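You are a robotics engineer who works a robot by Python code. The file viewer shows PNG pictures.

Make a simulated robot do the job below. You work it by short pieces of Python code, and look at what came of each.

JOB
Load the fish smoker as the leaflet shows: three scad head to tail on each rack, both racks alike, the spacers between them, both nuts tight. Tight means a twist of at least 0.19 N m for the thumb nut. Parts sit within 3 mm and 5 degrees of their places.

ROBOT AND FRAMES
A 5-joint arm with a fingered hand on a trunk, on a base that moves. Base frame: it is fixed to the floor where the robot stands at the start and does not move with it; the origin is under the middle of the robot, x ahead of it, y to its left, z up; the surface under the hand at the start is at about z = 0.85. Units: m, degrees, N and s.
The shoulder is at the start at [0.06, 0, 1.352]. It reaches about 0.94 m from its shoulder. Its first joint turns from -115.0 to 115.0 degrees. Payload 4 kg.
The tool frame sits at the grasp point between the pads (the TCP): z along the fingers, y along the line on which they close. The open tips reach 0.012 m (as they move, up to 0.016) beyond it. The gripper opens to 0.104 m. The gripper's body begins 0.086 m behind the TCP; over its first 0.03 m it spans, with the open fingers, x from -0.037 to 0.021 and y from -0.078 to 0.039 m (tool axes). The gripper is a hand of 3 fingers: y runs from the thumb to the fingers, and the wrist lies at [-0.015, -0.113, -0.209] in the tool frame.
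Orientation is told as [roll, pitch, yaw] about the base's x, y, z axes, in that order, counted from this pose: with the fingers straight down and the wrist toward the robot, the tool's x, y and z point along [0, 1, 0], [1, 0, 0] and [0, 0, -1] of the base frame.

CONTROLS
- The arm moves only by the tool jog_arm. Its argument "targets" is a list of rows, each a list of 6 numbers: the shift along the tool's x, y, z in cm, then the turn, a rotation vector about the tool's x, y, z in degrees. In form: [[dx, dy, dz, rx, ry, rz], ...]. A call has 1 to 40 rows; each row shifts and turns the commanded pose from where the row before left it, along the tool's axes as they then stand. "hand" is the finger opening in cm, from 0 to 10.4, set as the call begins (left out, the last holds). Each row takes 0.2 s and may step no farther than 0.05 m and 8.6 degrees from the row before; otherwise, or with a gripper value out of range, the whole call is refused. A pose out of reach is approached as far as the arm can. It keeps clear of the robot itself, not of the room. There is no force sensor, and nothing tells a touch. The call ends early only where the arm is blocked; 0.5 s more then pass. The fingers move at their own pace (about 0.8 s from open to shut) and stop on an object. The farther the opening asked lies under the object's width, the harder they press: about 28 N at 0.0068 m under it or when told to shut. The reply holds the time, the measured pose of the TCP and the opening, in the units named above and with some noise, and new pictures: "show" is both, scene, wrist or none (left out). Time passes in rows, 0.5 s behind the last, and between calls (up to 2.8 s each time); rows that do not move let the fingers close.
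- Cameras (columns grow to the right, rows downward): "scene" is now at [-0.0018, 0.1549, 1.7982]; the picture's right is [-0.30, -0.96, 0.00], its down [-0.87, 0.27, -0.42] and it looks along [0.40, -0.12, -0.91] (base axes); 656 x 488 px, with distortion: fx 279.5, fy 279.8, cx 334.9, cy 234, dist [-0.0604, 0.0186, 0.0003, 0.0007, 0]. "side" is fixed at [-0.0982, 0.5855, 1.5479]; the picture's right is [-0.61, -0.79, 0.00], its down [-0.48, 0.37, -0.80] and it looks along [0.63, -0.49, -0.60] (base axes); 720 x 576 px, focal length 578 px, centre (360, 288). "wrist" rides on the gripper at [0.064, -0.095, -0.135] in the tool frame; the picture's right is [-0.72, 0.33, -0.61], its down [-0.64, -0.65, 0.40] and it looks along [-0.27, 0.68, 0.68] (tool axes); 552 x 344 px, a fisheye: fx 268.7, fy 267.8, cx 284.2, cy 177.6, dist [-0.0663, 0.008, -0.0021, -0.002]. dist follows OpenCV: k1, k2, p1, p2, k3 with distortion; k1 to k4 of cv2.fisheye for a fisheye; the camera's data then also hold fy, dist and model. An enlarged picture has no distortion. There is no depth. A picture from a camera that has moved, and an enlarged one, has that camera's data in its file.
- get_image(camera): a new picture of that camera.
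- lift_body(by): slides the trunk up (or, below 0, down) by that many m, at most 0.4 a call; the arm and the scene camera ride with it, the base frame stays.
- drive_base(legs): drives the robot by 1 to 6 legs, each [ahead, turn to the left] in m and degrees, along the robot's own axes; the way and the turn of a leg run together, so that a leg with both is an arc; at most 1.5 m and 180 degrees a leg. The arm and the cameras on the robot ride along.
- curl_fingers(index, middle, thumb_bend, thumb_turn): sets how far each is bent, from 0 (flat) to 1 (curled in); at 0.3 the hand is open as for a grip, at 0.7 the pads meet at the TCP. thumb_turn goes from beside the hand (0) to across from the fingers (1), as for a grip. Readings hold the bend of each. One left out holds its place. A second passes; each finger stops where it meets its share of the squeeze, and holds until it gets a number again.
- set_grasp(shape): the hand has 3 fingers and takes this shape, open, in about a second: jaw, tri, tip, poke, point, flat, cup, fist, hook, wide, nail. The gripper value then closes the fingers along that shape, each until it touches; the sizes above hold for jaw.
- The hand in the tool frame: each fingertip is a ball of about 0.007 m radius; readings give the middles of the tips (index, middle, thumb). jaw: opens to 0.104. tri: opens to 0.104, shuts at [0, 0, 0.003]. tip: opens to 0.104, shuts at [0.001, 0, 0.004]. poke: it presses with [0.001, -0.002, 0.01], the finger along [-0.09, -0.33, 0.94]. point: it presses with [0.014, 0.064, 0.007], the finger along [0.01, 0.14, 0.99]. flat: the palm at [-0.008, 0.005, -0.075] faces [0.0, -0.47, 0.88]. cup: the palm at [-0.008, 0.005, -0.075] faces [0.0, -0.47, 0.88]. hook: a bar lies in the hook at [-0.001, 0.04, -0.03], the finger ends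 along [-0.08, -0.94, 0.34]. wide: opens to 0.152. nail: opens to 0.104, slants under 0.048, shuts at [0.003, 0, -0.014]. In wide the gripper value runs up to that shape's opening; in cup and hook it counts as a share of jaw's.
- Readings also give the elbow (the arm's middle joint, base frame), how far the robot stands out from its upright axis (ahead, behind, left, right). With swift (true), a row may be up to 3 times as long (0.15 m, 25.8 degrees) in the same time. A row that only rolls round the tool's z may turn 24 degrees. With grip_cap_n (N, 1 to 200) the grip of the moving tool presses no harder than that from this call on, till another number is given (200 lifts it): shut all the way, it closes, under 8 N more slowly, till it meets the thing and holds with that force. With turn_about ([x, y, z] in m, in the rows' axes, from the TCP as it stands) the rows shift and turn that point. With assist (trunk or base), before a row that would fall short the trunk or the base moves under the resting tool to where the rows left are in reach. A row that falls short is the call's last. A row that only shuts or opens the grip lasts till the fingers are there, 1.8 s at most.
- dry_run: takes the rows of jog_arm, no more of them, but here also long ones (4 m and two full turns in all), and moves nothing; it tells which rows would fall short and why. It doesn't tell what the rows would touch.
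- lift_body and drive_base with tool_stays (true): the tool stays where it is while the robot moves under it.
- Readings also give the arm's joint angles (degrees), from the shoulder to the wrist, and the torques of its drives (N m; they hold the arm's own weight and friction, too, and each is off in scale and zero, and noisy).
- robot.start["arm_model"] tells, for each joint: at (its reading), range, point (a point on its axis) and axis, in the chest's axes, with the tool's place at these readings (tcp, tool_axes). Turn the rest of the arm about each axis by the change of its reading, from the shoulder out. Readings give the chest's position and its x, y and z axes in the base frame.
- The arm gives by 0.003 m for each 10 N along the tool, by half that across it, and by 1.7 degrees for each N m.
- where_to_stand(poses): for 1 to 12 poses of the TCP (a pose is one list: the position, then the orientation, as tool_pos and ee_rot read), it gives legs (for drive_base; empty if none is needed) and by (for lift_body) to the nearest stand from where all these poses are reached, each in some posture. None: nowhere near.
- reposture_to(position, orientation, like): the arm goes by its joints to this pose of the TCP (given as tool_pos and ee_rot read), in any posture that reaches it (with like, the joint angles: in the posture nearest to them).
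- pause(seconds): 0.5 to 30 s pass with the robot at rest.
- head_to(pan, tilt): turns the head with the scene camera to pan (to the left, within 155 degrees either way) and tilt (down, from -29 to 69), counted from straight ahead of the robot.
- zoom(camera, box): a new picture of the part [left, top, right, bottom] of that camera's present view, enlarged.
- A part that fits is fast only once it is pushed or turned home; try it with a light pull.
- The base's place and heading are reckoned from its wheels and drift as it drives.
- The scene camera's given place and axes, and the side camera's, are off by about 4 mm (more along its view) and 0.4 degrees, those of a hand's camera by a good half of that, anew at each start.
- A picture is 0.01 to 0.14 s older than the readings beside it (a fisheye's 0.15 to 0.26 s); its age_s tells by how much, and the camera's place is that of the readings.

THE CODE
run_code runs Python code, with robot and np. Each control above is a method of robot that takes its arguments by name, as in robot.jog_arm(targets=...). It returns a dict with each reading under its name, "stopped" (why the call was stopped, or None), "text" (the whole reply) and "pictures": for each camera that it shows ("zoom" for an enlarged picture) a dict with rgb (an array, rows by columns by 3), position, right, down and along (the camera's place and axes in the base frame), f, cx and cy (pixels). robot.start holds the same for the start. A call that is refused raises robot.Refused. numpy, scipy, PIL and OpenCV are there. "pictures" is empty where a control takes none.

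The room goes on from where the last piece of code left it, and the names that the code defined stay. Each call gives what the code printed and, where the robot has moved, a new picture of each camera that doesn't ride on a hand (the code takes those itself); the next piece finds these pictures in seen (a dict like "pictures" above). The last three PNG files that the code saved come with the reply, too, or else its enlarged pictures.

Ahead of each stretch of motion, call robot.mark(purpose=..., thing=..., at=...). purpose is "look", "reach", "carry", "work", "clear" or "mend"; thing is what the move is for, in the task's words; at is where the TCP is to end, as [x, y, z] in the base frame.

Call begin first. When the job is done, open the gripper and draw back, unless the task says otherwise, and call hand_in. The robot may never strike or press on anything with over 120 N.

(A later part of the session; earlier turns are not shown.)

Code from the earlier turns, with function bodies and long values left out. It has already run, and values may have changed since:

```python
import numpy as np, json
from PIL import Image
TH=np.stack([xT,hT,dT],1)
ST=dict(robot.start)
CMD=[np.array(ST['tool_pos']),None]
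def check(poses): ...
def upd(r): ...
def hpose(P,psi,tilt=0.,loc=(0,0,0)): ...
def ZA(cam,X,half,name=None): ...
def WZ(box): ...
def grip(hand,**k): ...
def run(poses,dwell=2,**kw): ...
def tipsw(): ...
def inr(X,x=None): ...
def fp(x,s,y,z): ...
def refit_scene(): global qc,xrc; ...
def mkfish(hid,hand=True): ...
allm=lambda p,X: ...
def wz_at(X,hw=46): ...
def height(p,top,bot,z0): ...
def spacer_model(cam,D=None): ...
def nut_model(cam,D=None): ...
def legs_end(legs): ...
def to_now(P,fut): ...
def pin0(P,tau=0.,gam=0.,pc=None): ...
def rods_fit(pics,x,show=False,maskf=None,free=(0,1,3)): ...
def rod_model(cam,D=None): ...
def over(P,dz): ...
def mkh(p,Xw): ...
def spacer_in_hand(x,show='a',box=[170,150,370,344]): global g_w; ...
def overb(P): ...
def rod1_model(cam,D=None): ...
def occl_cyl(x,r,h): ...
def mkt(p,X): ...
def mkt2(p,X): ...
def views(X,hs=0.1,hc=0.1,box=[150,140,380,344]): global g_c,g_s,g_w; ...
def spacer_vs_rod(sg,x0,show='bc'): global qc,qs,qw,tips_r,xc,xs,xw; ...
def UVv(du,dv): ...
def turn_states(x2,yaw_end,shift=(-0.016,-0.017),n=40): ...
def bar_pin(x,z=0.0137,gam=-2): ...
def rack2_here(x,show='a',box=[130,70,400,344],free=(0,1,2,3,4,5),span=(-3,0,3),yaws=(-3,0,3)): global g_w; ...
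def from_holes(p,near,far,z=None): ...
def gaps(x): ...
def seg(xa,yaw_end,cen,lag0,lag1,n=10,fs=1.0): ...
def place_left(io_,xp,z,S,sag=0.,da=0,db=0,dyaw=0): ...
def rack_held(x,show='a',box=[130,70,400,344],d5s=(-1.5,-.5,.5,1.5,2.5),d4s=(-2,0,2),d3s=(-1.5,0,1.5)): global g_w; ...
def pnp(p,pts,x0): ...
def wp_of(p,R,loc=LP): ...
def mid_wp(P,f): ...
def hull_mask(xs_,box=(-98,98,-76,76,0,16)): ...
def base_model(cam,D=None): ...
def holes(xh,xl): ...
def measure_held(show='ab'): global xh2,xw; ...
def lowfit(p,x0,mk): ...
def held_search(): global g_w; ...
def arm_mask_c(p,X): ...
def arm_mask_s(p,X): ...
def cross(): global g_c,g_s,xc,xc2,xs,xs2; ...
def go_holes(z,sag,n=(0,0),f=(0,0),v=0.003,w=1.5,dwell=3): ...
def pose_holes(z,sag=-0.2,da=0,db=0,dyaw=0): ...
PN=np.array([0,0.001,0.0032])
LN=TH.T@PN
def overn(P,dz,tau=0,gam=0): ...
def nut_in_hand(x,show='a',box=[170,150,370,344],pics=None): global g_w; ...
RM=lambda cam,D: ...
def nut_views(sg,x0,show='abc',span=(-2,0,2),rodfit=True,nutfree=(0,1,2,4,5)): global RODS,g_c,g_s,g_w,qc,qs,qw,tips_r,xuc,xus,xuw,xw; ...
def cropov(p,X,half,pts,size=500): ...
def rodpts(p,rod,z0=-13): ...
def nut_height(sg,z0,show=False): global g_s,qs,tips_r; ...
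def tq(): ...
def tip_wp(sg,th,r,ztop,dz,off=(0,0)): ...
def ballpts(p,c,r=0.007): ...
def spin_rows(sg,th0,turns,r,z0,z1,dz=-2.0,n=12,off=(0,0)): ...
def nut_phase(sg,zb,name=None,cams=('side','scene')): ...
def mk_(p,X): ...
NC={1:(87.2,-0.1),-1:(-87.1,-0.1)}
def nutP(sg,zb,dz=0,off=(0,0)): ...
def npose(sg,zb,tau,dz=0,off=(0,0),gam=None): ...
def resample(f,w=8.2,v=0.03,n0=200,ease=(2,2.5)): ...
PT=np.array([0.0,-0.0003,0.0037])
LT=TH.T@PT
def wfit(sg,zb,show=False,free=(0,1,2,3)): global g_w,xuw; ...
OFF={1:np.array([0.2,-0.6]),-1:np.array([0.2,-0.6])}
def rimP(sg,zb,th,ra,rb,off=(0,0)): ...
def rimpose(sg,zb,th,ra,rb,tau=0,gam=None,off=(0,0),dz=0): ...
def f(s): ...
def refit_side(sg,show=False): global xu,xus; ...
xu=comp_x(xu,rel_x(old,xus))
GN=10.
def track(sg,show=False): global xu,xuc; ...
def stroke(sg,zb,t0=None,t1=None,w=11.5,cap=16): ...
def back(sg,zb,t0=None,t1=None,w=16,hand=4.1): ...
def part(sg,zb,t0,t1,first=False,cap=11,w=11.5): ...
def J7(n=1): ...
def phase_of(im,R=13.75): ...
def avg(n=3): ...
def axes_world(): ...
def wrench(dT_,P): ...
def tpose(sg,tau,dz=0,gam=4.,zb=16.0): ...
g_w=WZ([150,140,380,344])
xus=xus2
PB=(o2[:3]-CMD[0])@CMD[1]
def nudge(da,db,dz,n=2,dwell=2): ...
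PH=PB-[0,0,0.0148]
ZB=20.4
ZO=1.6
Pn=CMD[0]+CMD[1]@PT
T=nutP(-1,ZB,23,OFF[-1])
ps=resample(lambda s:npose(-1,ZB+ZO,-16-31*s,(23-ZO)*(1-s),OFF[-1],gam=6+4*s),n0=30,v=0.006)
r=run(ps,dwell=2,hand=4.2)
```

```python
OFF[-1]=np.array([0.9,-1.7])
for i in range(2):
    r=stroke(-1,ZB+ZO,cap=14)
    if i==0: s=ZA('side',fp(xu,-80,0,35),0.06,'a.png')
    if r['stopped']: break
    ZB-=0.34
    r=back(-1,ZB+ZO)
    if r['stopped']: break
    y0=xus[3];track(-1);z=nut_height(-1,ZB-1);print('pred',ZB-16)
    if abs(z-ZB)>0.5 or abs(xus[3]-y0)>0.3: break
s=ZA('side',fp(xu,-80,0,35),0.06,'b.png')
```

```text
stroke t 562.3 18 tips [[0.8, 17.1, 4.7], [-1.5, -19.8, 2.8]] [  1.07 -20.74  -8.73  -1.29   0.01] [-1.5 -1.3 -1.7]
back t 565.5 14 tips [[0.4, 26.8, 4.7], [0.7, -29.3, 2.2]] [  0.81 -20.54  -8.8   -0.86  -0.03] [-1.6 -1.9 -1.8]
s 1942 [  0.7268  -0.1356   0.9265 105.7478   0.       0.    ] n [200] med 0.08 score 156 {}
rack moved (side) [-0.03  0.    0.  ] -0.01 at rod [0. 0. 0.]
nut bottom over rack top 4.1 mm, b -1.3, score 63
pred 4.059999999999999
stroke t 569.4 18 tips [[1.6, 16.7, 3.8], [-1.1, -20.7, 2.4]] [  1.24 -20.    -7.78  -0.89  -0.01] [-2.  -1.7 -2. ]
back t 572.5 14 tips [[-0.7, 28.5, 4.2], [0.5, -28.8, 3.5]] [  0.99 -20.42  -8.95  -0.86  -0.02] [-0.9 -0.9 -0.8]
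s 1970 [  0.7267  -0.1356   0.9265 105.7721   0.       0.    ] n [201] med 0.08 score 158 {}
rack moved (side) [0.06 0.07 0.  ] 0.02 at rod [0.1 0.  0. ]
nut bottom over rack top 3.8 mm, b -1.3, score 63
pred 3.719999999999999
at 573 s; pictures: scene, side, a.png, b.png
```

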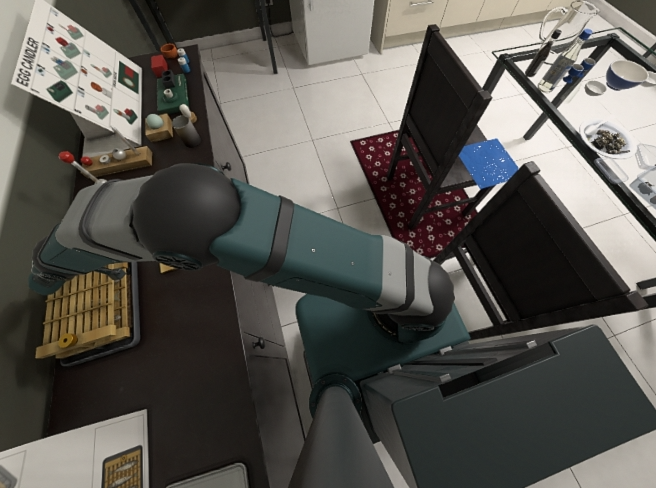

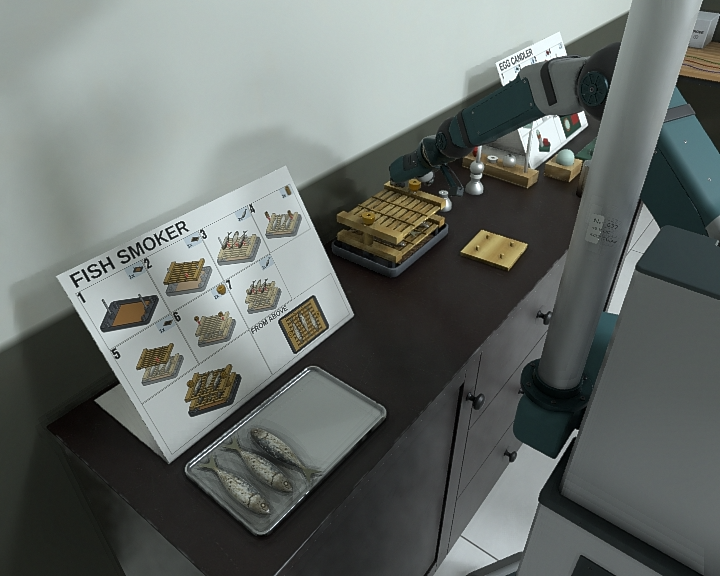

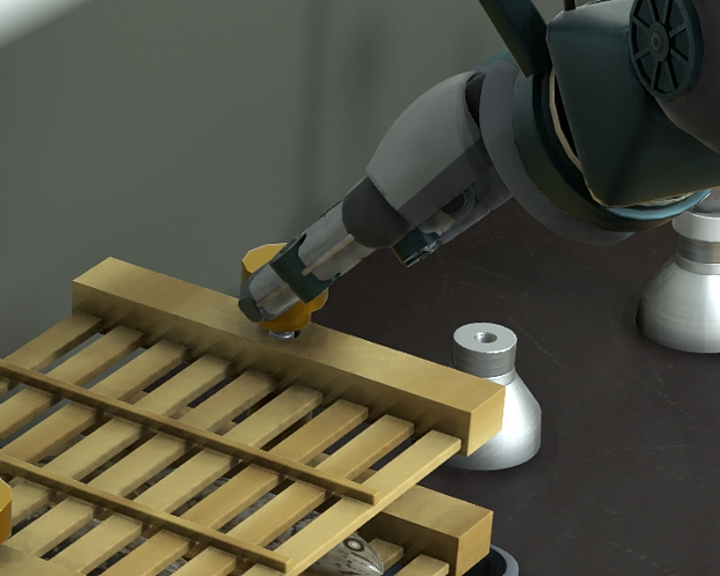

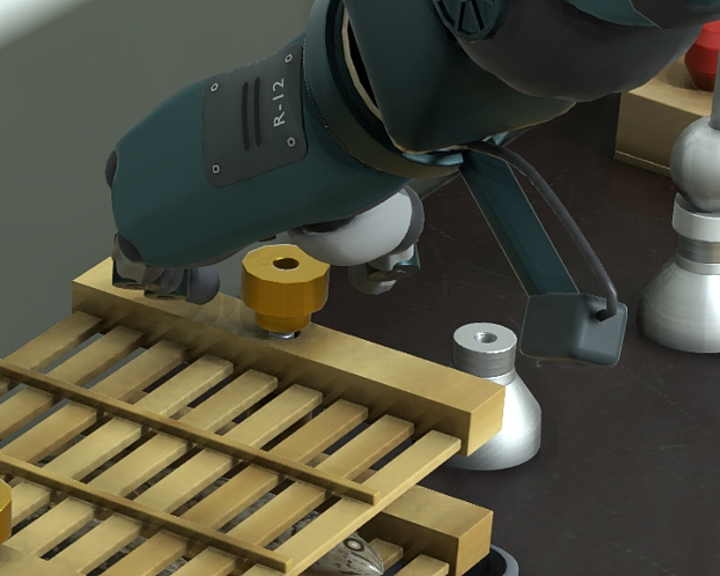

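```python
zl=z
for i in range(9):
    r=stroke(-1,ZB+ZO,cap=14)
    if r['stopped']: break
    ze=nut_height(-1,ZB-1.3)
    ZB-=0.33
    r=back(-1,ZB+ZO)
    if r['stopped']: break
    y0=xus[3];track(-1);z=nut_height(-1,ZB-1);print('pred',round(ZB-16,2),'step %.2f'%(zl-z),'end-pose z %.2f'%(ze-16),'z %.2f'%(z-16))
    if abs(z-ZB)>0.5 or abs(xus[3]-y0)>0.3 or zl-z<0.15: break
    zl=z
s=ZA('side',fp(xu,-80,0,35),0.06,'b.png')
```

```text
stroke t 576.6 18 tips [[-0.7, 16.8, 3.4], [-0.1, -20.5, 1.7]] [  2.11 -21.12  -8.55  -1.16  -0.02] [-1.2 -0.7 -2.4]
nut bottom over rack top 3.5 mm, b -1.3, score 17
back t 579.7 14 tips [[-0.5, 28.8, 4.5], [0.3, -28.9, 2.7]] [  0.9  -20.61  -8.7   -0.86  -0.04] [-0.5 -1.2 -1.4]
s 1976 [  0.7267  -0.1356   0.9265 105.7605   0.       0.    ] n [204] med 0.09 score 157 {}
rack moved (side) [ 0.01 -0.01  0.  ] -0.01 at rod [0. 0. 0.]
nut bottom over rack top 3.5 mm, b -1.4, score 61
pred 3.39 step 0.32 end-pose z 3.53 z 3.47
stroke t 583.7 18 tips [[-0.1, 17.0, 2.9], [-1.3, -20.1, 3.3]] [  1.13 -19.89  -7.78  -0.87  -0.05] [-0.9 -1.3 -2.5]
nut bottom over rack top 3.2 mm, b -1.3, score 18
back t 586.9 14 tips [[0.7, 26.9, 4.0], [0.1, -28.1, 3.2]] [  0.47 -20.57  -8.82  -0.88  -0.04] [ 0.4 -0.9 -2.2]
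s 1978 [  0.7267  -0.1356   0.9265 105.7712   0.       0.    ] n [205] med 0.08 score 159 {}
rack moved (side) [0.02 0.01 0.  ] 0.01 at rod [0. 0. 0.]
nut bottom over rack top 3.2 mm, b -1.3, score 63
pred 3.06 step 0.22 end-pose z 3.22 z 3.25
stroke t 590.8 18 tips [[0.1, 16.5, 4.2], [-0.2, -21.4, 2.7]] [  1.34 -21.42  -8.2   -0.96  -0.05] [-0.4 -1.  -1.5]
nut bottom over rack top 3.1 mm, b -1.2, score 16
back t 594.1 14 tips [[-0.4, 27.1, 3.6], [-0.3, -27.8, 3.2]] [  1.01 -20.29  -8.81  -0.86  -0.02] [-1.9  0.1 -1.1]
s 1955 [  0.7268  -0.1357   0.9265 105.734    0.       0.    ] n [204] med 0.08 score 157 {}
rack moved (side) [-0.14 -0.08  0.  ] -0.04 at rod [-0.1  0.   0. ]
nut bottom over rack top 2.8 mm, b -1.4, score 63
pred 2.73 step 0.43 end-pose z 3.07 z 2.82
stroke t 598.0 18 tips [[-0.2, 16.2, 4.1], [-1.5, -20.7, 2.9]] [  1.27 -20.94  -8.91  -1.26   0.05] [-1.1 -1.1 -1.6]
nut bottom over rack top 2.6 mm, b -1.4, score 17
back t 601.1 14 tips [[-1.0, 28.2, 3.5], [0.2, -28.1, 2.1]] [  0.5  -20.89  -8.53  -0.88  -0.1 ] [-1.2 -0.1 -3.2]
s 1947 [  0.7267  -0.1355   0.9265 105.7704   0.       0.    ] n [205] med 0.08 score 156 {}
rack moved (side) [0.17 0.07 0.  ] 0.04 at rod [0.2 0.  0. ]
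nut bottom over rack top 2.6 mm, b -1.3, score 62
pred 2.4 step 0.19 end-pose z 2.58 z 2.63
stroke t 605.0 18 tips [[-0.1, 16.5, 3.7], [-0.8, -20.8, 2.5]] [  1.3  -20.78  -7.64  -0.83  -0.07] [ 0.4 -0.9 -2.2]
nut bottom over rack top 2.4 mm, b -1.3, score 16
back t 608.2 14 tips [[0.2, 27.4, 4.1], [0.0, -28.4, 2.8]] [  0.98 -20.39  -8.96  -0.84  -0.05] [-0.8 -1.4 -2.5]
s 1930 [  0.7268  -0.1356   0.9265 105.7339   0.       0.    ] n [202] med 0.07 score 156 {}
rack moved (side) [-0.13 -0.07  0.  ] -0.04 at rod [-0.1  0.   0. ]
nut bottom over rack top 2.2 mm, b -1.3, score 61
pred 2.07 step 0.44 end-pose z 2.39 z 2.19
stroke t 612.2 18 tips [[2.8, 15.4, 3.8], [0.5, -21.3, 3.5]] [  0.6  -22.56 -10.59  -1.83   0.08] [-0.8 -1.3 -2.6]
nut bottom over rack top 2.0 mm, b -1.3, score 17
back t 615.4 14 tips [[-0.3, 28.3, 3.2], [0.0, -28.5, 2.9]] [  0.75 -20.82  -8.88  -0.86  -0.06] [-0.3 -1.7 -2. ]
s 1944 [  0.7267  -0.1355   0.9265 105.7606   0.       0.    ] n [202] med 0.08 score 154 {}
rack moved (side) [0.12 0.06 0.  ] 0.03 at rod [0.1 0.  0. ]
nut bottom over rack top 2.0 mm, b -1.3, score 61
pred 1.74 step 0.22 end-pose z 1.98 z 1.97
stroke t 619.7 18 tips [[0.8, 16.0, 4.3], [-0.2, -19.7, 2.8]] [ -0.8  -20.77  -7.9   -0.95  -0.07] [-0.8 -1.3 -3.8]
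nut bottom over rack top 1.8 mm, b -1.3, score 18
back t 623.0 14 tips [[0.0, 27.5, 3.9], [0.2, -29.5, 3.0]] [  0.55 -20.53  -8.84  -0.85  -0.03] [ 0.2  0.1 -4.3]
s 1929 [  0.7269  -0.1356   0.9265 105.8084   0.       0.    ] n [202] med 0.08 score 155 {}
rack moved (side) [-0.1  -0.17  0.  ] 0.05 at rod [-0.1 -0.2  0. ]
nut bottom over rack top 1.6 mm, b -1.0, score 60
pred 1.41 step 0.37 end-pose z 1.77 z 1.61
stroke t 627.0 18 tips [[0.9, 15.9, 3.4], [0.9, -20.1, 2.6]] [  0.59 -20.95  -8.87  -1.33   0.04] [-0.3 -0.2 -3.5]
nut bottom over rack top 1.5 mm, b -0.9, score 17
back t 630.2 14 tips [[0.7, 27.3, 4.4], [0.2, -28.8, 2.6]] [  0.83 -20.43  -8.77  -0.87  -0.03] [-0.2  0.3 -3.6]
s 1922 [  0.7269  -0.1356   0.9265 105.8224   0.       0.    ] n [201] med 0.09 score 154 {}
rack moved (side) [ 0.02 -0.03  0.  ] 0.01 at rod [ 0.  -0.1  0. ]
nut bottom over rack top 1.3 mm, b -1.0, score 55
pred 1.08 step 0.30 end-pose z 1.51 z 1.30
stroke t 634.1 18 tips [[-0.2, 16.0, 5.0], [-0.5, -21.1, 1.8]] [ -0.85 -20.14  -7.97  -0.84  -0.02] [-0.4 -0.7 -3.2]
nut bottom over rack top 1.0 mm, b -1.1, score 17
back t 637.3 14 tips [[0.2, 27.3, 3.7], [0.1, -29.6, 2.2]] [  0.55 -20.8   -8.35  -0.81  -0.03] [-0.1  0.1 -3.5]
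s 1928 [  0.727   -0.1354   0.9265 105.9384   0.       0.    ] n [203] med 0.09 score 155 {}
rack moved (side) [ 0.1  -0.14  0.  ] 0.12 at rod [ 0.1 -0.3  0. ]
nut bottom over rack top 1.0 mm, b -0.6, score 59
pred 0.75 step 0.29 end-pose z 1.03 z 1.01
at 637 s; pictures: scene, side, b.png
```

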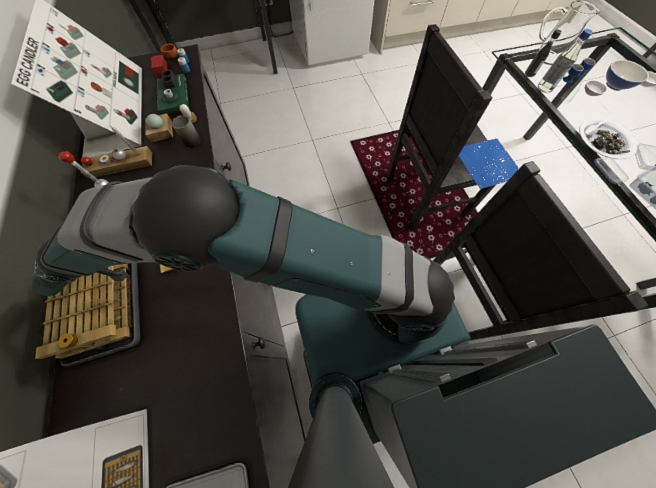

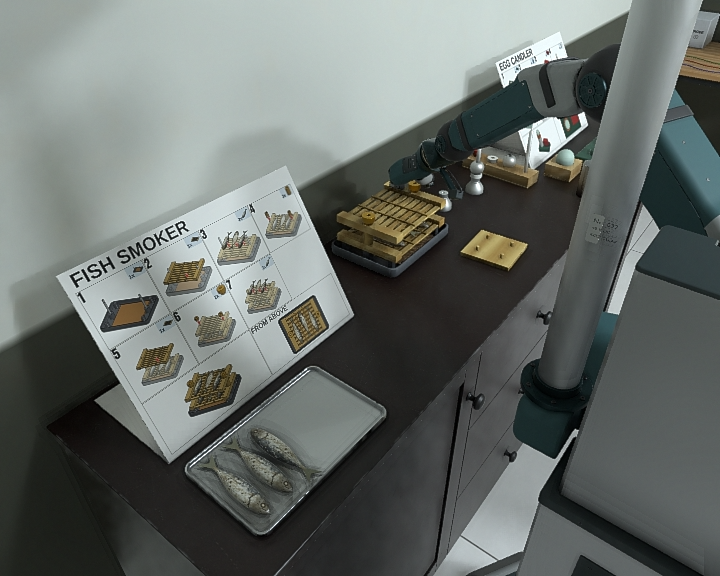

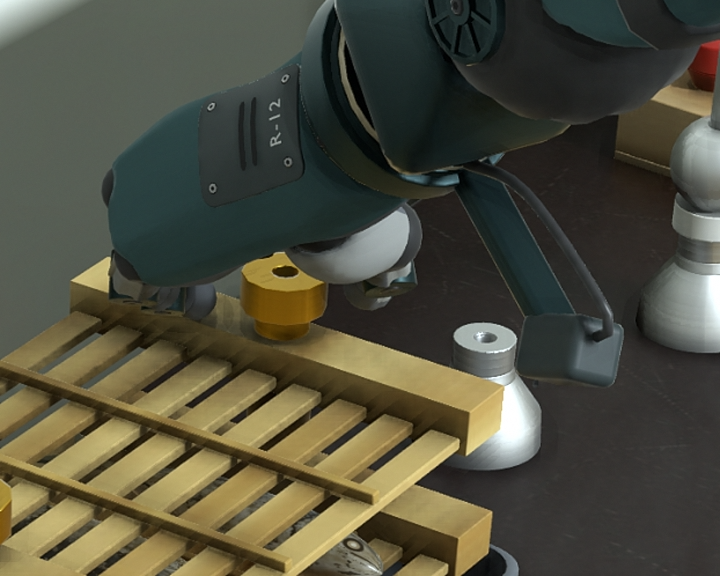

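```python
CMD[0]=CMD[0]+np.array([0.0009,0.0011,-0.0022]);NC[-1]=(-87.1,-0.8);ZB=17.0
zl=z
for i in range(3):
    r=stroke(-1,ZB+ZO,cap=16)
    if r['stopped']: break
    ze=nut_height(-1,ZB-1.3);print('end-pose z %.2f'%(ze-16));TOPS=[nut_phase(-1,ZB-.3,None,('side',))[0]]
    ZB=max(ZB-0.33,15.7)
    if i==2 or zl-ze<0.0: break
    r=back(-1,ZB+ZO)
    if r['stopped']: break
    y0=xus[3];track(-1);z=nut_height(-1,ZB-1);print('pred',round(ZB-16,2),'step %.2f'%(zl-z),'z %.2f'%(z-16),phase_of(nut_phase(-1,z,None,('side',))[0]))
    if abs(xus[3]-y0)>0.4 or zl-z<0.15: break
    zl=z
s=ZA('side',fp(xu,-80,0,35),0.06,'b.png');g_w=WZ([150,140,380,344]);Image.fromarray(g_w['rgb']).save('c.png')
```

```text
stroke t 641.3 18 tips [[-0.1, 15.6, 4.0], [-0.9, -21.1, 2.9]] [  1.04 -20.69  -9.18  -1.21   0.07] [-1.1 -1.4 -1.2]
nut bottom over rack top 0.8 mm, b -0.7, score 19
end-pose z 0.75
back t 644.6 14 tips [[-0.4, 27.7, 3.5], [-0.2, -29.1, 3.3]] [  0.46 -20.43  -8.59  -0.84  -0.01] [-1.4 -2.  -1.9]
s 1963 [  0.7269  -0.1353   0.9265 105.9318   0.       0.    ] n [204] med 0.08 score 156 {}
rack moved (side) [0.14 0.07 0.  ] -0.01 at rod [0.1 0.1 0. ]
nut bottom over rack top 0.8 mm, b -0.7, score 63
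pred 0.67 step 0.22 z 0.79 (np.float64(25.5), (np.float64(24.0), 388, 412), np.float64(0.75))
stroke t 648.6 18 tips [[1.4, 15.9, 4.5], [-0.8, -20.6, 3.0]] [  0.63 -20.41  -8.75  -1.2   -0.01] [-0.8 -0.  -0.5]
nut bottom over rack top 0.5 mm, b -0.7, score 19
end-pose z 0.53
back t 651.7 14 tips [[-0.3, 27.5, 4.8], [-0.7, -28.4, 3.3]] [  0.32 -21.28  -8.12  -0.99  -0.01] [ 0.2 -0.9 -0.5]
s 1964 [  0.7269  -0.1353   0.9265 105.9269   0.       0.    ] n [206] med 0.09 score 157 {}
rack moved (side) [0.02 0.01 0.  ] -0.0 at rod [0. 0. 0.]
nut bottom over rack top 0.5 mm, b -0.7, score 62
pred 0.34 step 0.31 z 0.48 (np.float64(24.7), (np.float64(21.0), 388, 412), np.float64(0.77))
stroke t 655.8 18 tips [[-0.2, 15.2, 5.1], [-0.9, -21.2, 2.5]] [ -0.87 -21.3   -8.1   -1.03   0.02] [-0.9 -2.6 -1.6]
nut bottom over rack top 0.2 mm, b -0.7, score 18
end-pose z 0.24
at 656 s; pictures: scene, side, b.png, c.png
```

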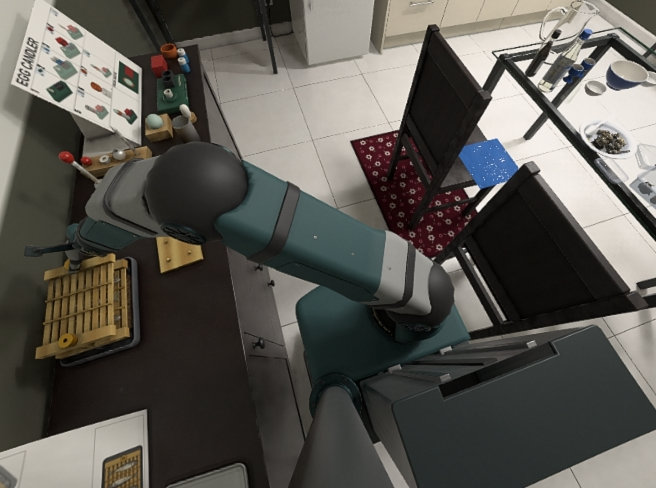

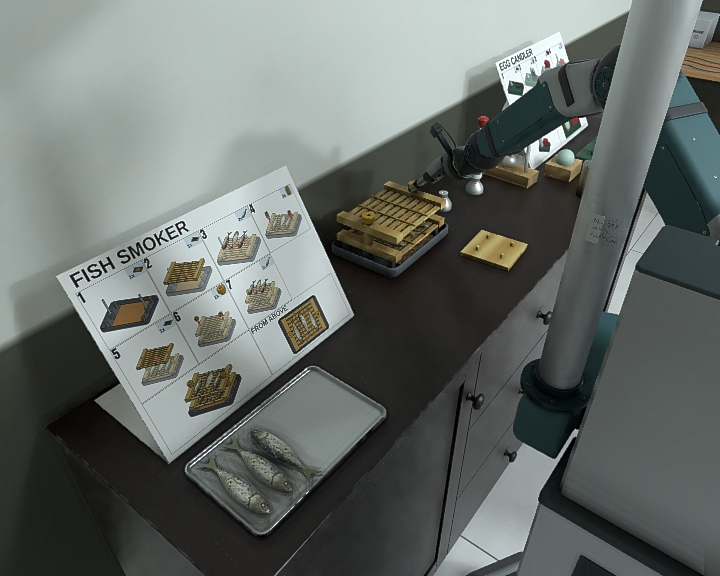

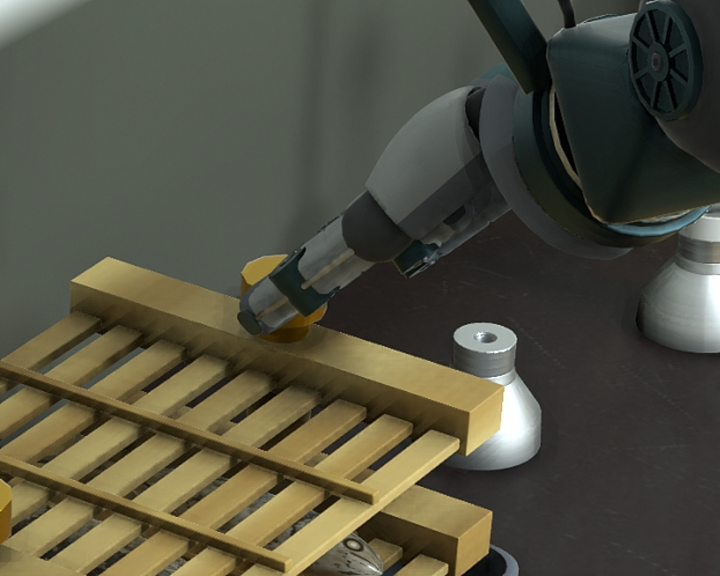

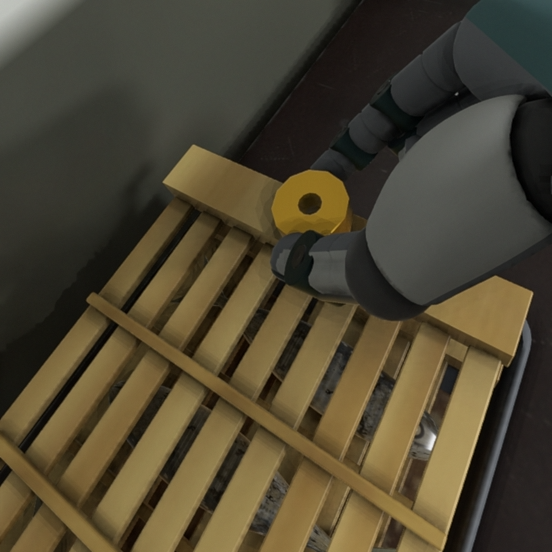

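```python
zle=ze;ZB=16.1
for i in range(4):
    r=back(-1,ZB+ZO)
    if r['stopped']: break
    y0=xus[3];track(-1);z=nut_height(-1,ZB-1);print('step %.2f'%(zl-z),'z %.2f'%(z-16));zl=z
    if abs(xus[3]-y0)>0.4: break
    r=stroke(-1,ZB+ZO,cap=16)
    if r['stopped']: break
    ze=nut_height(-1,ZB-1.3);t=1000*np.array(r['fingertips']);print('end-pose z %.2f step %.2f gap %.1f dx %.1f'%(ze-16,zle-ze,t[0,1]-t[2,1],t[0,0]-t[2,0]))
    ZB=max(ZB-0.3,15.6)
    if zle-ze<0.17 or t[0,1]-t[2,1]<35.0: break
    zle=ze
s=ZA('side',fp(xu,-80,0,35),0.06,'b.png');g_w=WZ([150,140,380,344]);Image.fromarray(g_w['rgb']).save('c.png')
```

```text
back t 659.1 14 tips [[0.4, 28.8, 3.6], [0.4, -28.8, 3.1]] [  1.07 -20.31  -8.66  -0.87  -0.02] [-0.9 -2.2 -2.1]
s 1940 [  0.7269  -0.1353   0.9265 105.9263   0.       0.    ] n [204] med 0.09 score 154 {}
rack moved (side) [-0.03 -0.01  0.  ] -0.0 at rod [0. 0. 0.]
nut bottom over rack top 0.1 mm, b -0.7, score 61
step 0.33 z 0.15
stroke t 663.1 18 tips [[-0.3, 16.9, 3.6], [-0.2, -20.7, 3.7]] [  0.93 -20.92  -8.98  -1.25   0.06] [ 0.8 -0.7 -1.8]
nut bottom over rack top -0.0 mm, b -0.7, score 17
end-pose z -0.04 step 0.28 gap 37.6 dx -0.1
back t 666.4 14 tips [[0.2, 28.7, 4.1], [0.0, -29.0, 2.6]] [  0.76 -20.33  -8.85  -0.86  -0.02] [-1.2 -0.9 -1.6]
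s 1905 [  0.7268  -0.1353   0.9265 105.8931   0.       0.    ] n [204] med 0.09 score 152 {}
rack moved (side) [0.09 0.08 0.  ] -0.03 at rod [0.1 0.1 0. ]
nut bottom over rack top -0.1 mm, b -0.8, score 61
step 0.26 z -0.11
stroke t 670.3 18 tips [[0.9, 17.7, 3.6], [-0.3, -18.7, 3.1]] [  1.44 -20.85  -8.76  -1.11  -0.01] [-0.2 -0.6 -2.7]
nut bottom over rack top -0.1 mm, b -0.7, score 16
end-pose z -0.13 step 0.10 gap 36.4 dx 1.2
at 670 s; pictures: scene, side, b.png, c.png
```

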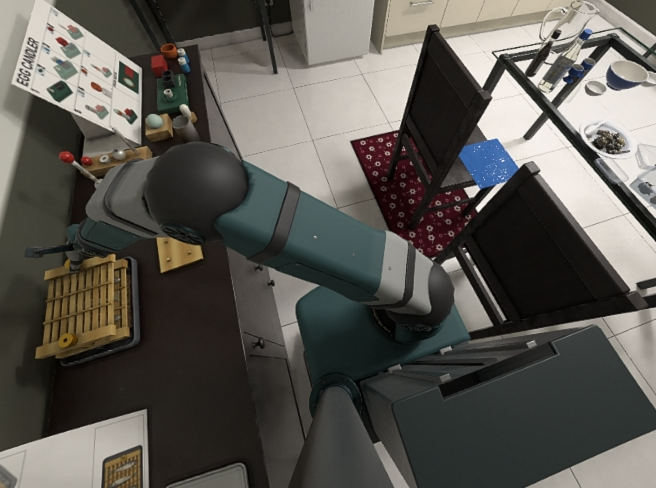

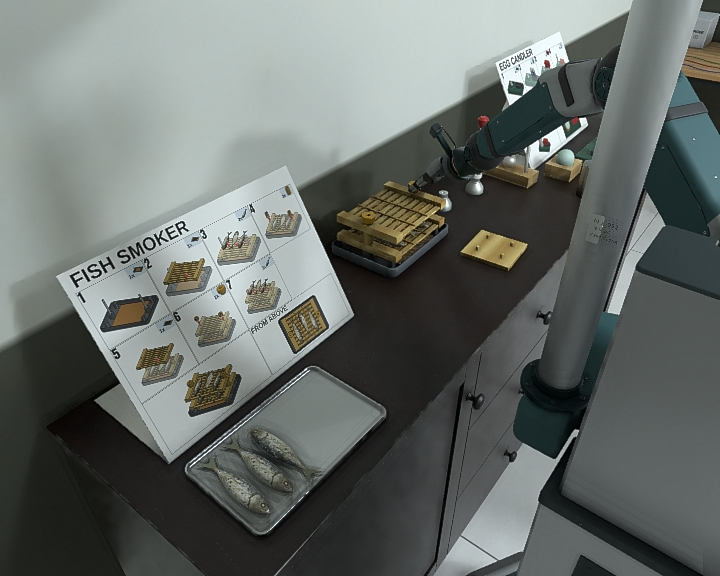

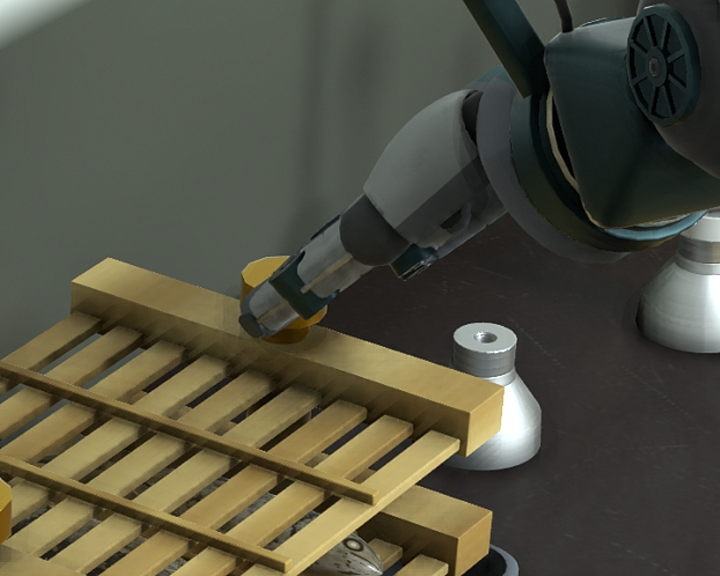

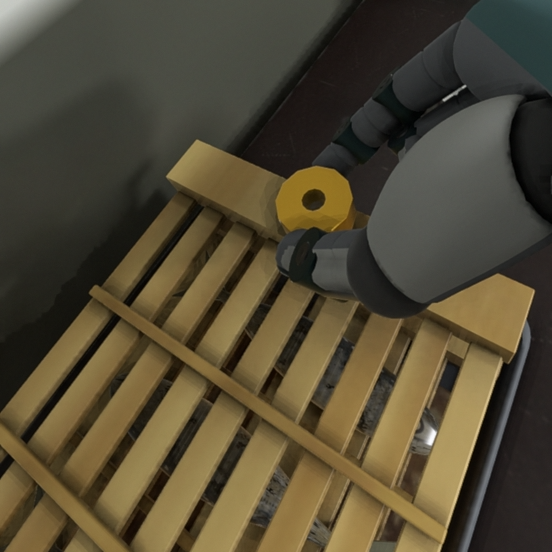

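```python
r=back(-1,ZB+ZO,47,-22,w=14);track(-1)
zs=[nut_height(-1,ZB-1)-16 for i in range(3)];print(np.round(zs,2))
TOPS=[nut_phase(-1,15.8,'a.png',('side',))[0]];print(phase_of(TOPS[-1]))
```

```text
back t 673.4 13 tips [[0.1, 28.1, 3.6], [0.3, -29.4, 3.3]] [  0.66 -22.35  -9.02  -0.64  -0.06] [-1.4 -1.7 -1.6]
s 1949 [  0.7267  -0.1351   0.9265 105.8147   0.       0.    ] n [203] med 0.08 score 151 {}
rack moved (side) [0.23 0.11 0.  ] -0.08 at rod [0.2 0.2 0. ]
nut bottom over rack top -0.2 mm, b -1.0, score 68
nut bottom over rack top -0.2 mm, b -1.0, score 68
nut bottom over rack top -0.2 mm, b -1.0, score 68
[-0.21 -0.21 -0.21]
(np.float64(2.3), (np.float64(3.0), 394, 412), np.float64(1.51))
at 673 s; pictures: scene, side, a.png
```

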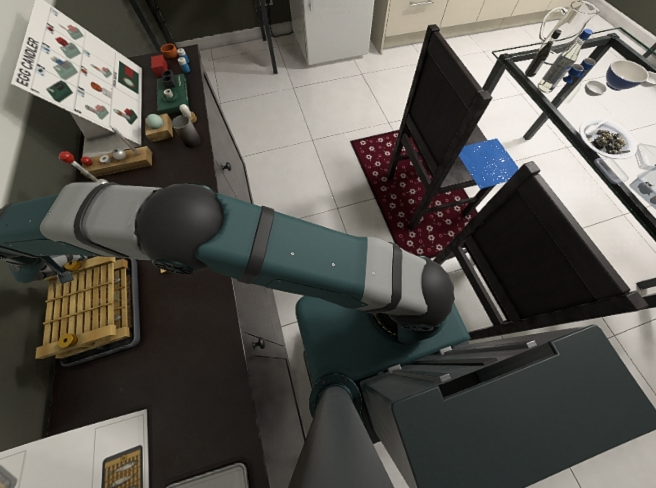

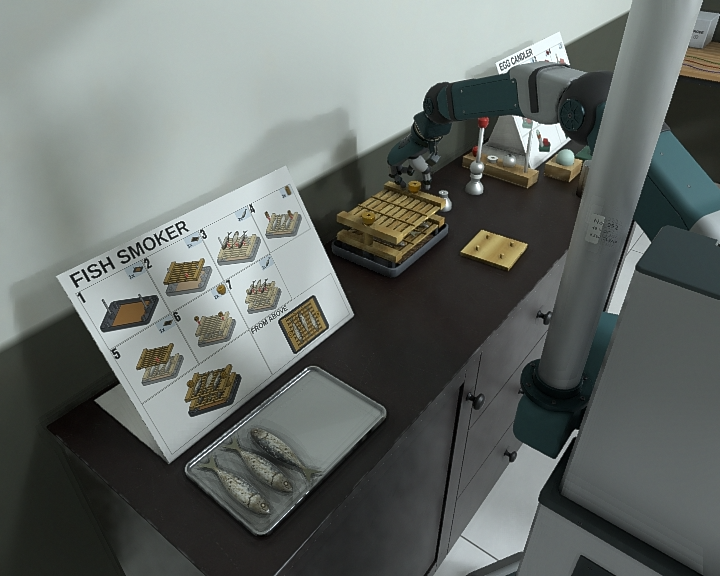

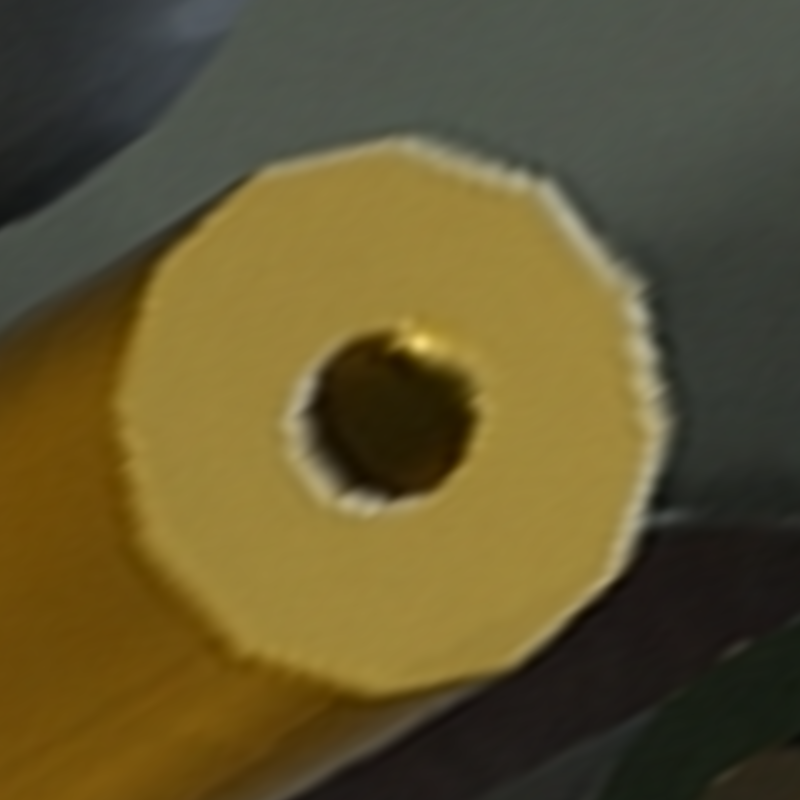

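```python
def phi_at(sg,t,g=None): return pin0(nutP(sg,16),t,GN if g is None else g,pc=PT)[1]['phi']
for t0,t1 in ((-22,-6),(-6,9),(9,28)):
    r,dx=part(-1,ZB+ZO,t0,t1,first=t0==-22,cap=20,w=9);y0=xus[3];track(-1);TOPS.append(nut_phase(-1,15.8,None,('side',))[0]);print('hand turned %.0f'%(phi_at(-1,t0)-phi_at(-1,t1)),phase_of(TOPS[-1]))
    if dx>5.5 or abs(xus[3]-y0)>0.6: break
im=np.hstack(TOPS)[::2,::2].astype(float);Image.fromarray(np.clip(255*(im/255)**.7,0,255).astype(np.uint8)).save('a.png');g_w=WZ([150,140,380,344]);Image.fromarray(g_w['rgb']).save('c.png')
```

```text
tau -6 t 675.6 dx 1.2 gap 36.1 [  0.53 -24.62  -9.51  -0.53  -0.03]
s 1971 [  0.7268  -0.1352   0.9265 105.8179   0.       0.    ] n [203] med 0.07 score 154 {}
rack moved (side) [-0.1  -0.09  0.  ] 0.0 at rod [-0.1 -0.1  0. ]
hand turned 24 (np.float64(2.6), (np.float64(2.0), 388, 412), np.float64(1.2))
tau 9 t 677.6 dx 2.9 gap 36.5 [  1.06 -24.15  -8.84  -0.2    0.04]
s 1977 [  0.7267  -0.1351   0.9265 105.7923   0.       0.    ] n [203] med 0.07 score 153 {}
rack moved (side) [0.05 0.04 0.  ] -0.03 at rod [0.  0.1 0. ]
hand turned 27 (np.float64(15.8), (np.float64(17.0), 388, 412), np.float64(0.69))
tau 28 t 679.1 dx -1.7 gap 35.3 [ -1.02 -23.96 -10.8   -1.94   0.25]
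s 1938 [  0.7268  -0.135    0.9265 105.8381   0.       0.    ] n [206] med 0.09 score 152 {}
rack moved (side) [ 0.1  -0.08  0.  ] 0.05 at rod [ 0.1 -0.1  0. ]
hand turned 24 (np.float64(8.6), (np.float64(8.0), 388, 409), np.float64(0.72))
at 679 s; pictures: scene, side, a.png, c.png
```

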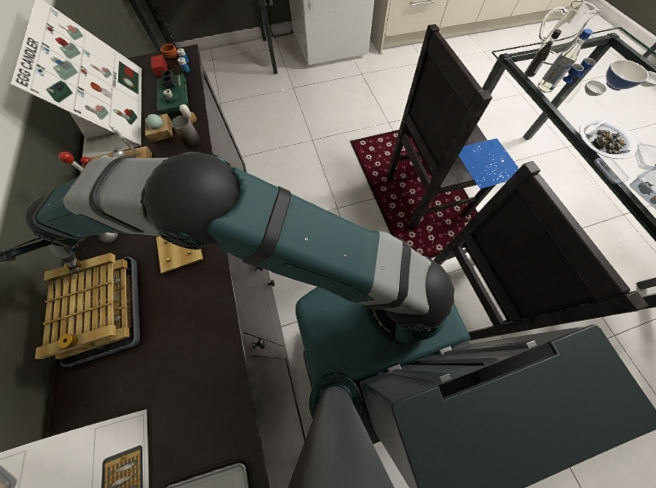

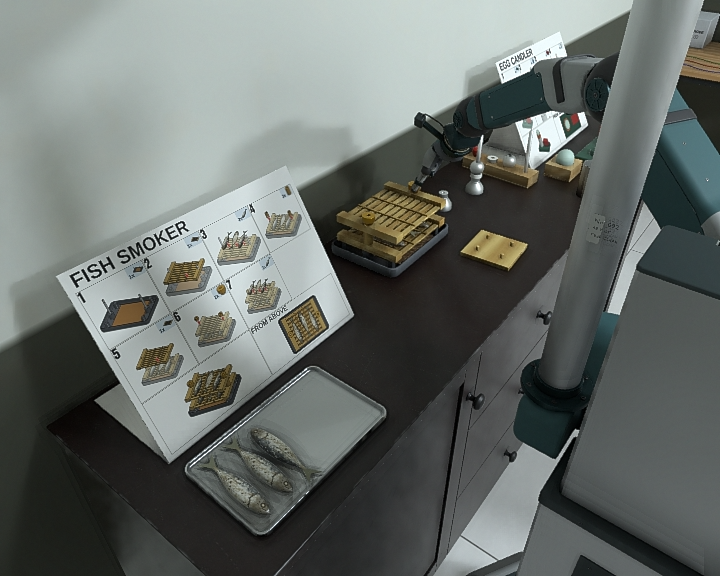

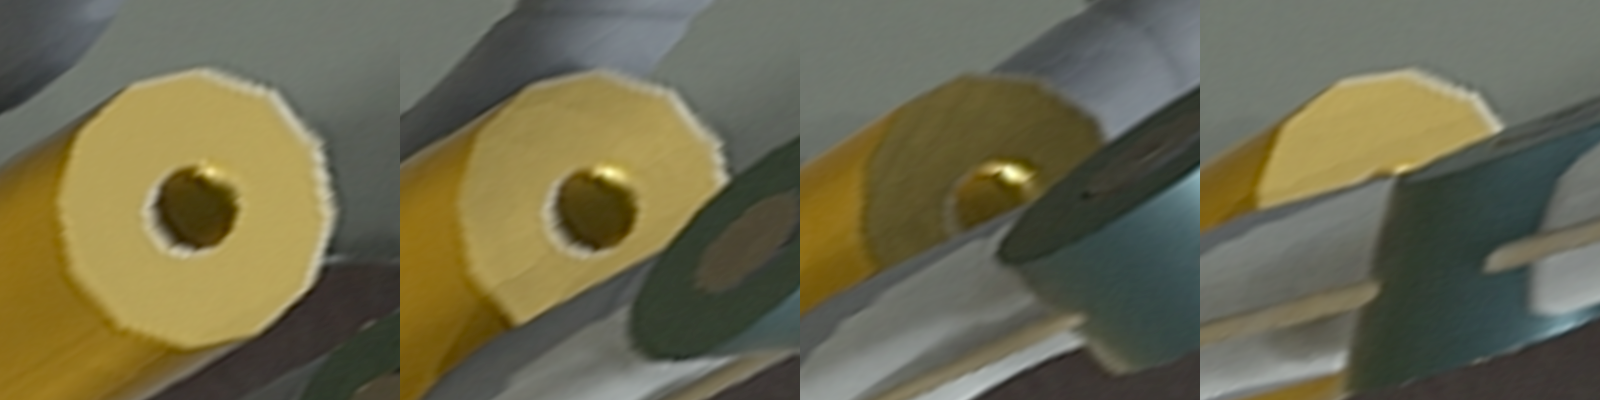

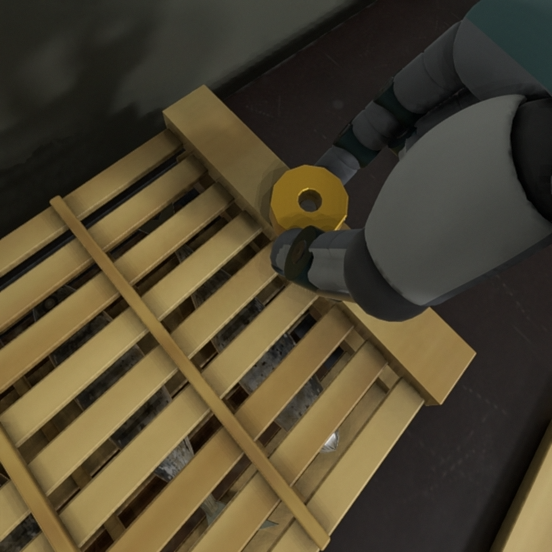

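```python
r=grip(4.1)
OFF[-1]=np.array([0.9,-1.9]);DZ=2.4
Pn=CMD[0]+CMD[1]@PN;T=nutP(-1,16.3,23,OFF[-1])
ps=resample(lambda s:hpose(*pin0(np.r_[Pn[:2]+(T-Pn)[:2]*s,Pn[2]+(T[2]-Pn[2])*min(1,s*2.2)**.8],28-36*s,10-5*s,pc=PN)[0],LN),n0=30,v=0.012,w=8.2);check(ps)
r=run(ps,dwell=0)
r=robot.set_grasp(shape='tri');upd(r)
ps=resample(lambda s:tpose(-1,-8-10*s,23+(DZ-23)*s,5-s),n0=20,v=0.007)
r=run(ps,dwell=2,hand=4.0);wfit(-1,16);print(inr(tipsw(),xuw));Image.fromarray(g_w['rgb']).save('c.png');s=ZA('side',fp(xu,-80,0,35),0.06,'b.png');T0=tq()
TOPS=[nut_phase(-1,15.8,None,('side',))[0]];print(phase_of(TOPS[-1]))
```

```text
t 681.1 width 0.0417 tips [[1.3, 26.7, 3.5], [-9.0, -4.0, -46.4], [-0.6, -28.8, 3.6]] pos [0.732, -0.2438, 0.96] [  0.66 -21.52  -9.09  -0.82  -0.09]
n 10 reach 0.618..0.659 roll [-47.  15.] az [-14. -12.]
t 683.6 stopped None pos [ 0.7318 -0.2424  0.9809] err mm [-1.1 -3.  -2.3] deg [-0.3  -0.2   0.48] q [-65.1  54.   54.2  38.8 -15.3] chest [-0.0089, -0.0361, 1.1059]
t 686.2 stopped None pos [ 0.7317 -0.2414  0.9601] err mm [-1.  -2.3 -2.4] deg [-0.34 -0.29  0.29] q [-65.9  52.2  62.1  28.5 -31.3] chest [-0.0089, -0.0361, 1.1059]
w 1031 [  0.7111  -0.1556   0.9277 104.57     0.       0.    ] n [101] med 0.12 score 77 {}
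tips [[-79.0, -23.2, 26.6], [-86.7, 24.1, 34.7]] mid-nut [4.2 1.3 0.5]
[[-79.  -23.2  26.6]
 [-96.2 -24.7  32.9]
 [-86.7  24.1  34.7]]
(np.float64(5.9), (np.float64(7.0), 391, 409), np.float64(1.89))
at 686 s; pictures: scene, side, c.png, b.png
```

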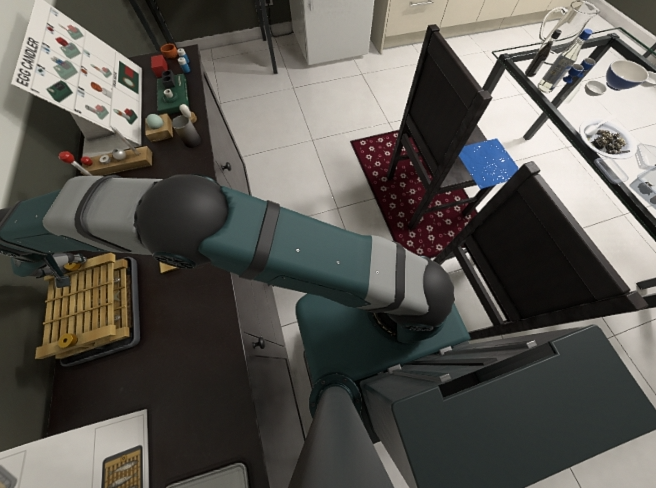

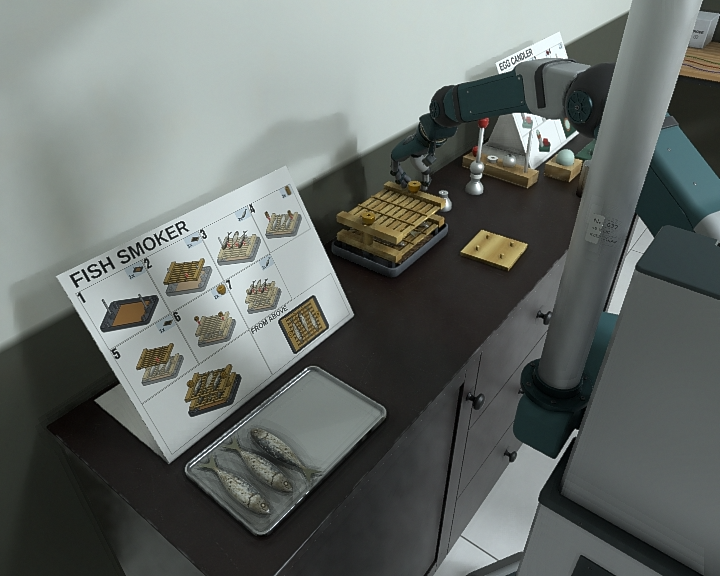

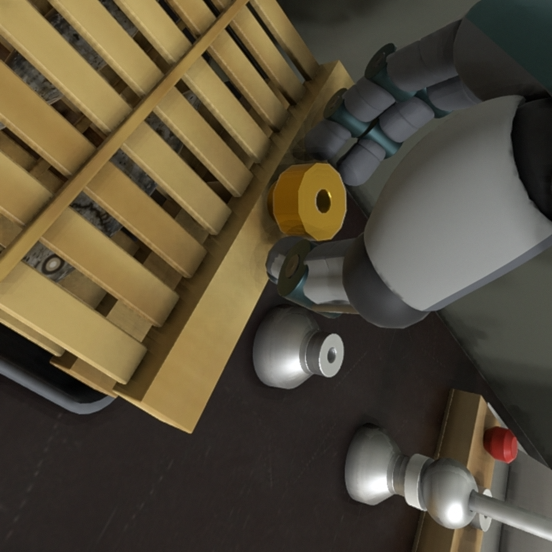

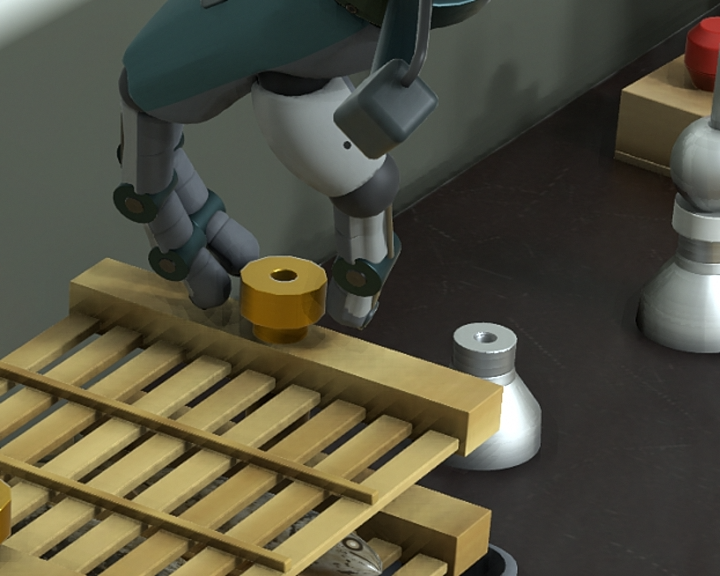

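```python
DZ=1.2;r=run([tpose(-1,-18,DZ)],dwell=0,quiet=True)
r=grip(0,grip_cap_n=200)
for t0,t1 in ((-18,-5),(-5,4),(4,13)):
    ps=resample(lambda s:tpose(-1,t0+(t1-t0)*s,DZ),w=5,n0=12,ease=(1.5,1.5));r=run(ps,dwell=0,quiet=True)
    print('tau',t1,np.round(1000*np.array(r['fingertips']),1).tolist(),tq());wrench(tq()-T0,nutP(-1,16))
    y0=xus[3];track(-1);TOPS.append(nut_phase(-1,15.8,None,('side',))[0]);print('hand turned %.0f'%(phi_at(-1,t0,4)-phi_at(-1,t1,4)),phase_of(TOPS[-1]))
    if abs(xus[3]-y0)>0.5: break
im=np.hstack(TOPS)[::2,::2].astype(float);Image.fromarray(np.clip(255*(im/255)**.7,0,255).astype(np.uint8)).save('a.png');s=ZA('side',fp(xu,-80,0,35),0.06,'b.png');g_w=WZ([150,140,380,344]);Image.fromarray(g_w['rgb']).save('c.png')
```

```text
t 688.4 width 0.0183 tips [[9.0, 18.0, 3.7], [-8.6, 16.1, 3.9], [-0.1, -16.7, 4.3]] pos [0.7321, -0.2423, 0.959] [ -1.18 -22.38  -7.86  -0.31   0.05]
tau -5 [[9.2, 17.1, 3.6], [-8.6, 16.1, 3.9], [-4.8, -17.6, 1.8]] [ -2.58 -23.31  -8.55  -0.4    0.24]
F [-1.2  4.9  0.8] Mz -0.11 +- 0.05 res [ 0.    0.76 -0.42  0.06  0.  ]
s 1941 [  0.727   -0.135    0.9265 105.8921   0.       0.    ] n [202] med 0.08 score 152 {}
rack moved (side) [-0.08 -0.25  0.  ] 0.05 at rod [-0.1 -0.3  0. ]
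hand turned 18 (np.float64(6.8), (np.float64(7.0), 388, 412), np.float64(1.17))
tau 4 [[9.5, 16.2, 3.7], [-10.5, 14.8, 4.4], [-0.3, -16.5, 3.5]] [ -3.03 -23.3  -10.02  -1.1    0.42]
F [2.4 5.  1. ] Mz -0.26 +- 0.05 res [ 0.    0.14 -0.08  0.01  0.  ]
s 1968 [  0.727   -0.135    0.9265 105.8884   0.       0.    ] n [202] med 0.08 score 154 {}
rack moved (side) [0.04 0.01 0.  ] -0.0 at rod [0. 0. 0.]
hand turned 14 (np.float64(10.9), (np.float64(14.0), 388, 412), np.float64(0.69))
tau 13 [[7.6, 17.8, 4.0], [-9.9, 12.6, 2.6], [-0.7, -17.7, 1.7]] [ -3.92 -23.9   -9.92  -1.27   0.42]
F [3.2 6.  1. ] Mz -0.23 +- 0.05 res [ 0.    0.64 -0.39  0.06  0.  ]
s 1979 [  0.728   -0.1339   0.9265 106.2346   0.       0.    ] n [206] med 0.08 score 154 {}
rack moved (side) [ 0.82 -1.21  0.  ] 0.35 at rod [ 0.8 -1.7  0. ]
hand turned 13 (np.float64(15.9), (np.float64(18.0), 388, 412), np.float64(0.44))
at 692 s; pictures: scene, side, a.png, b.png, c.png
```

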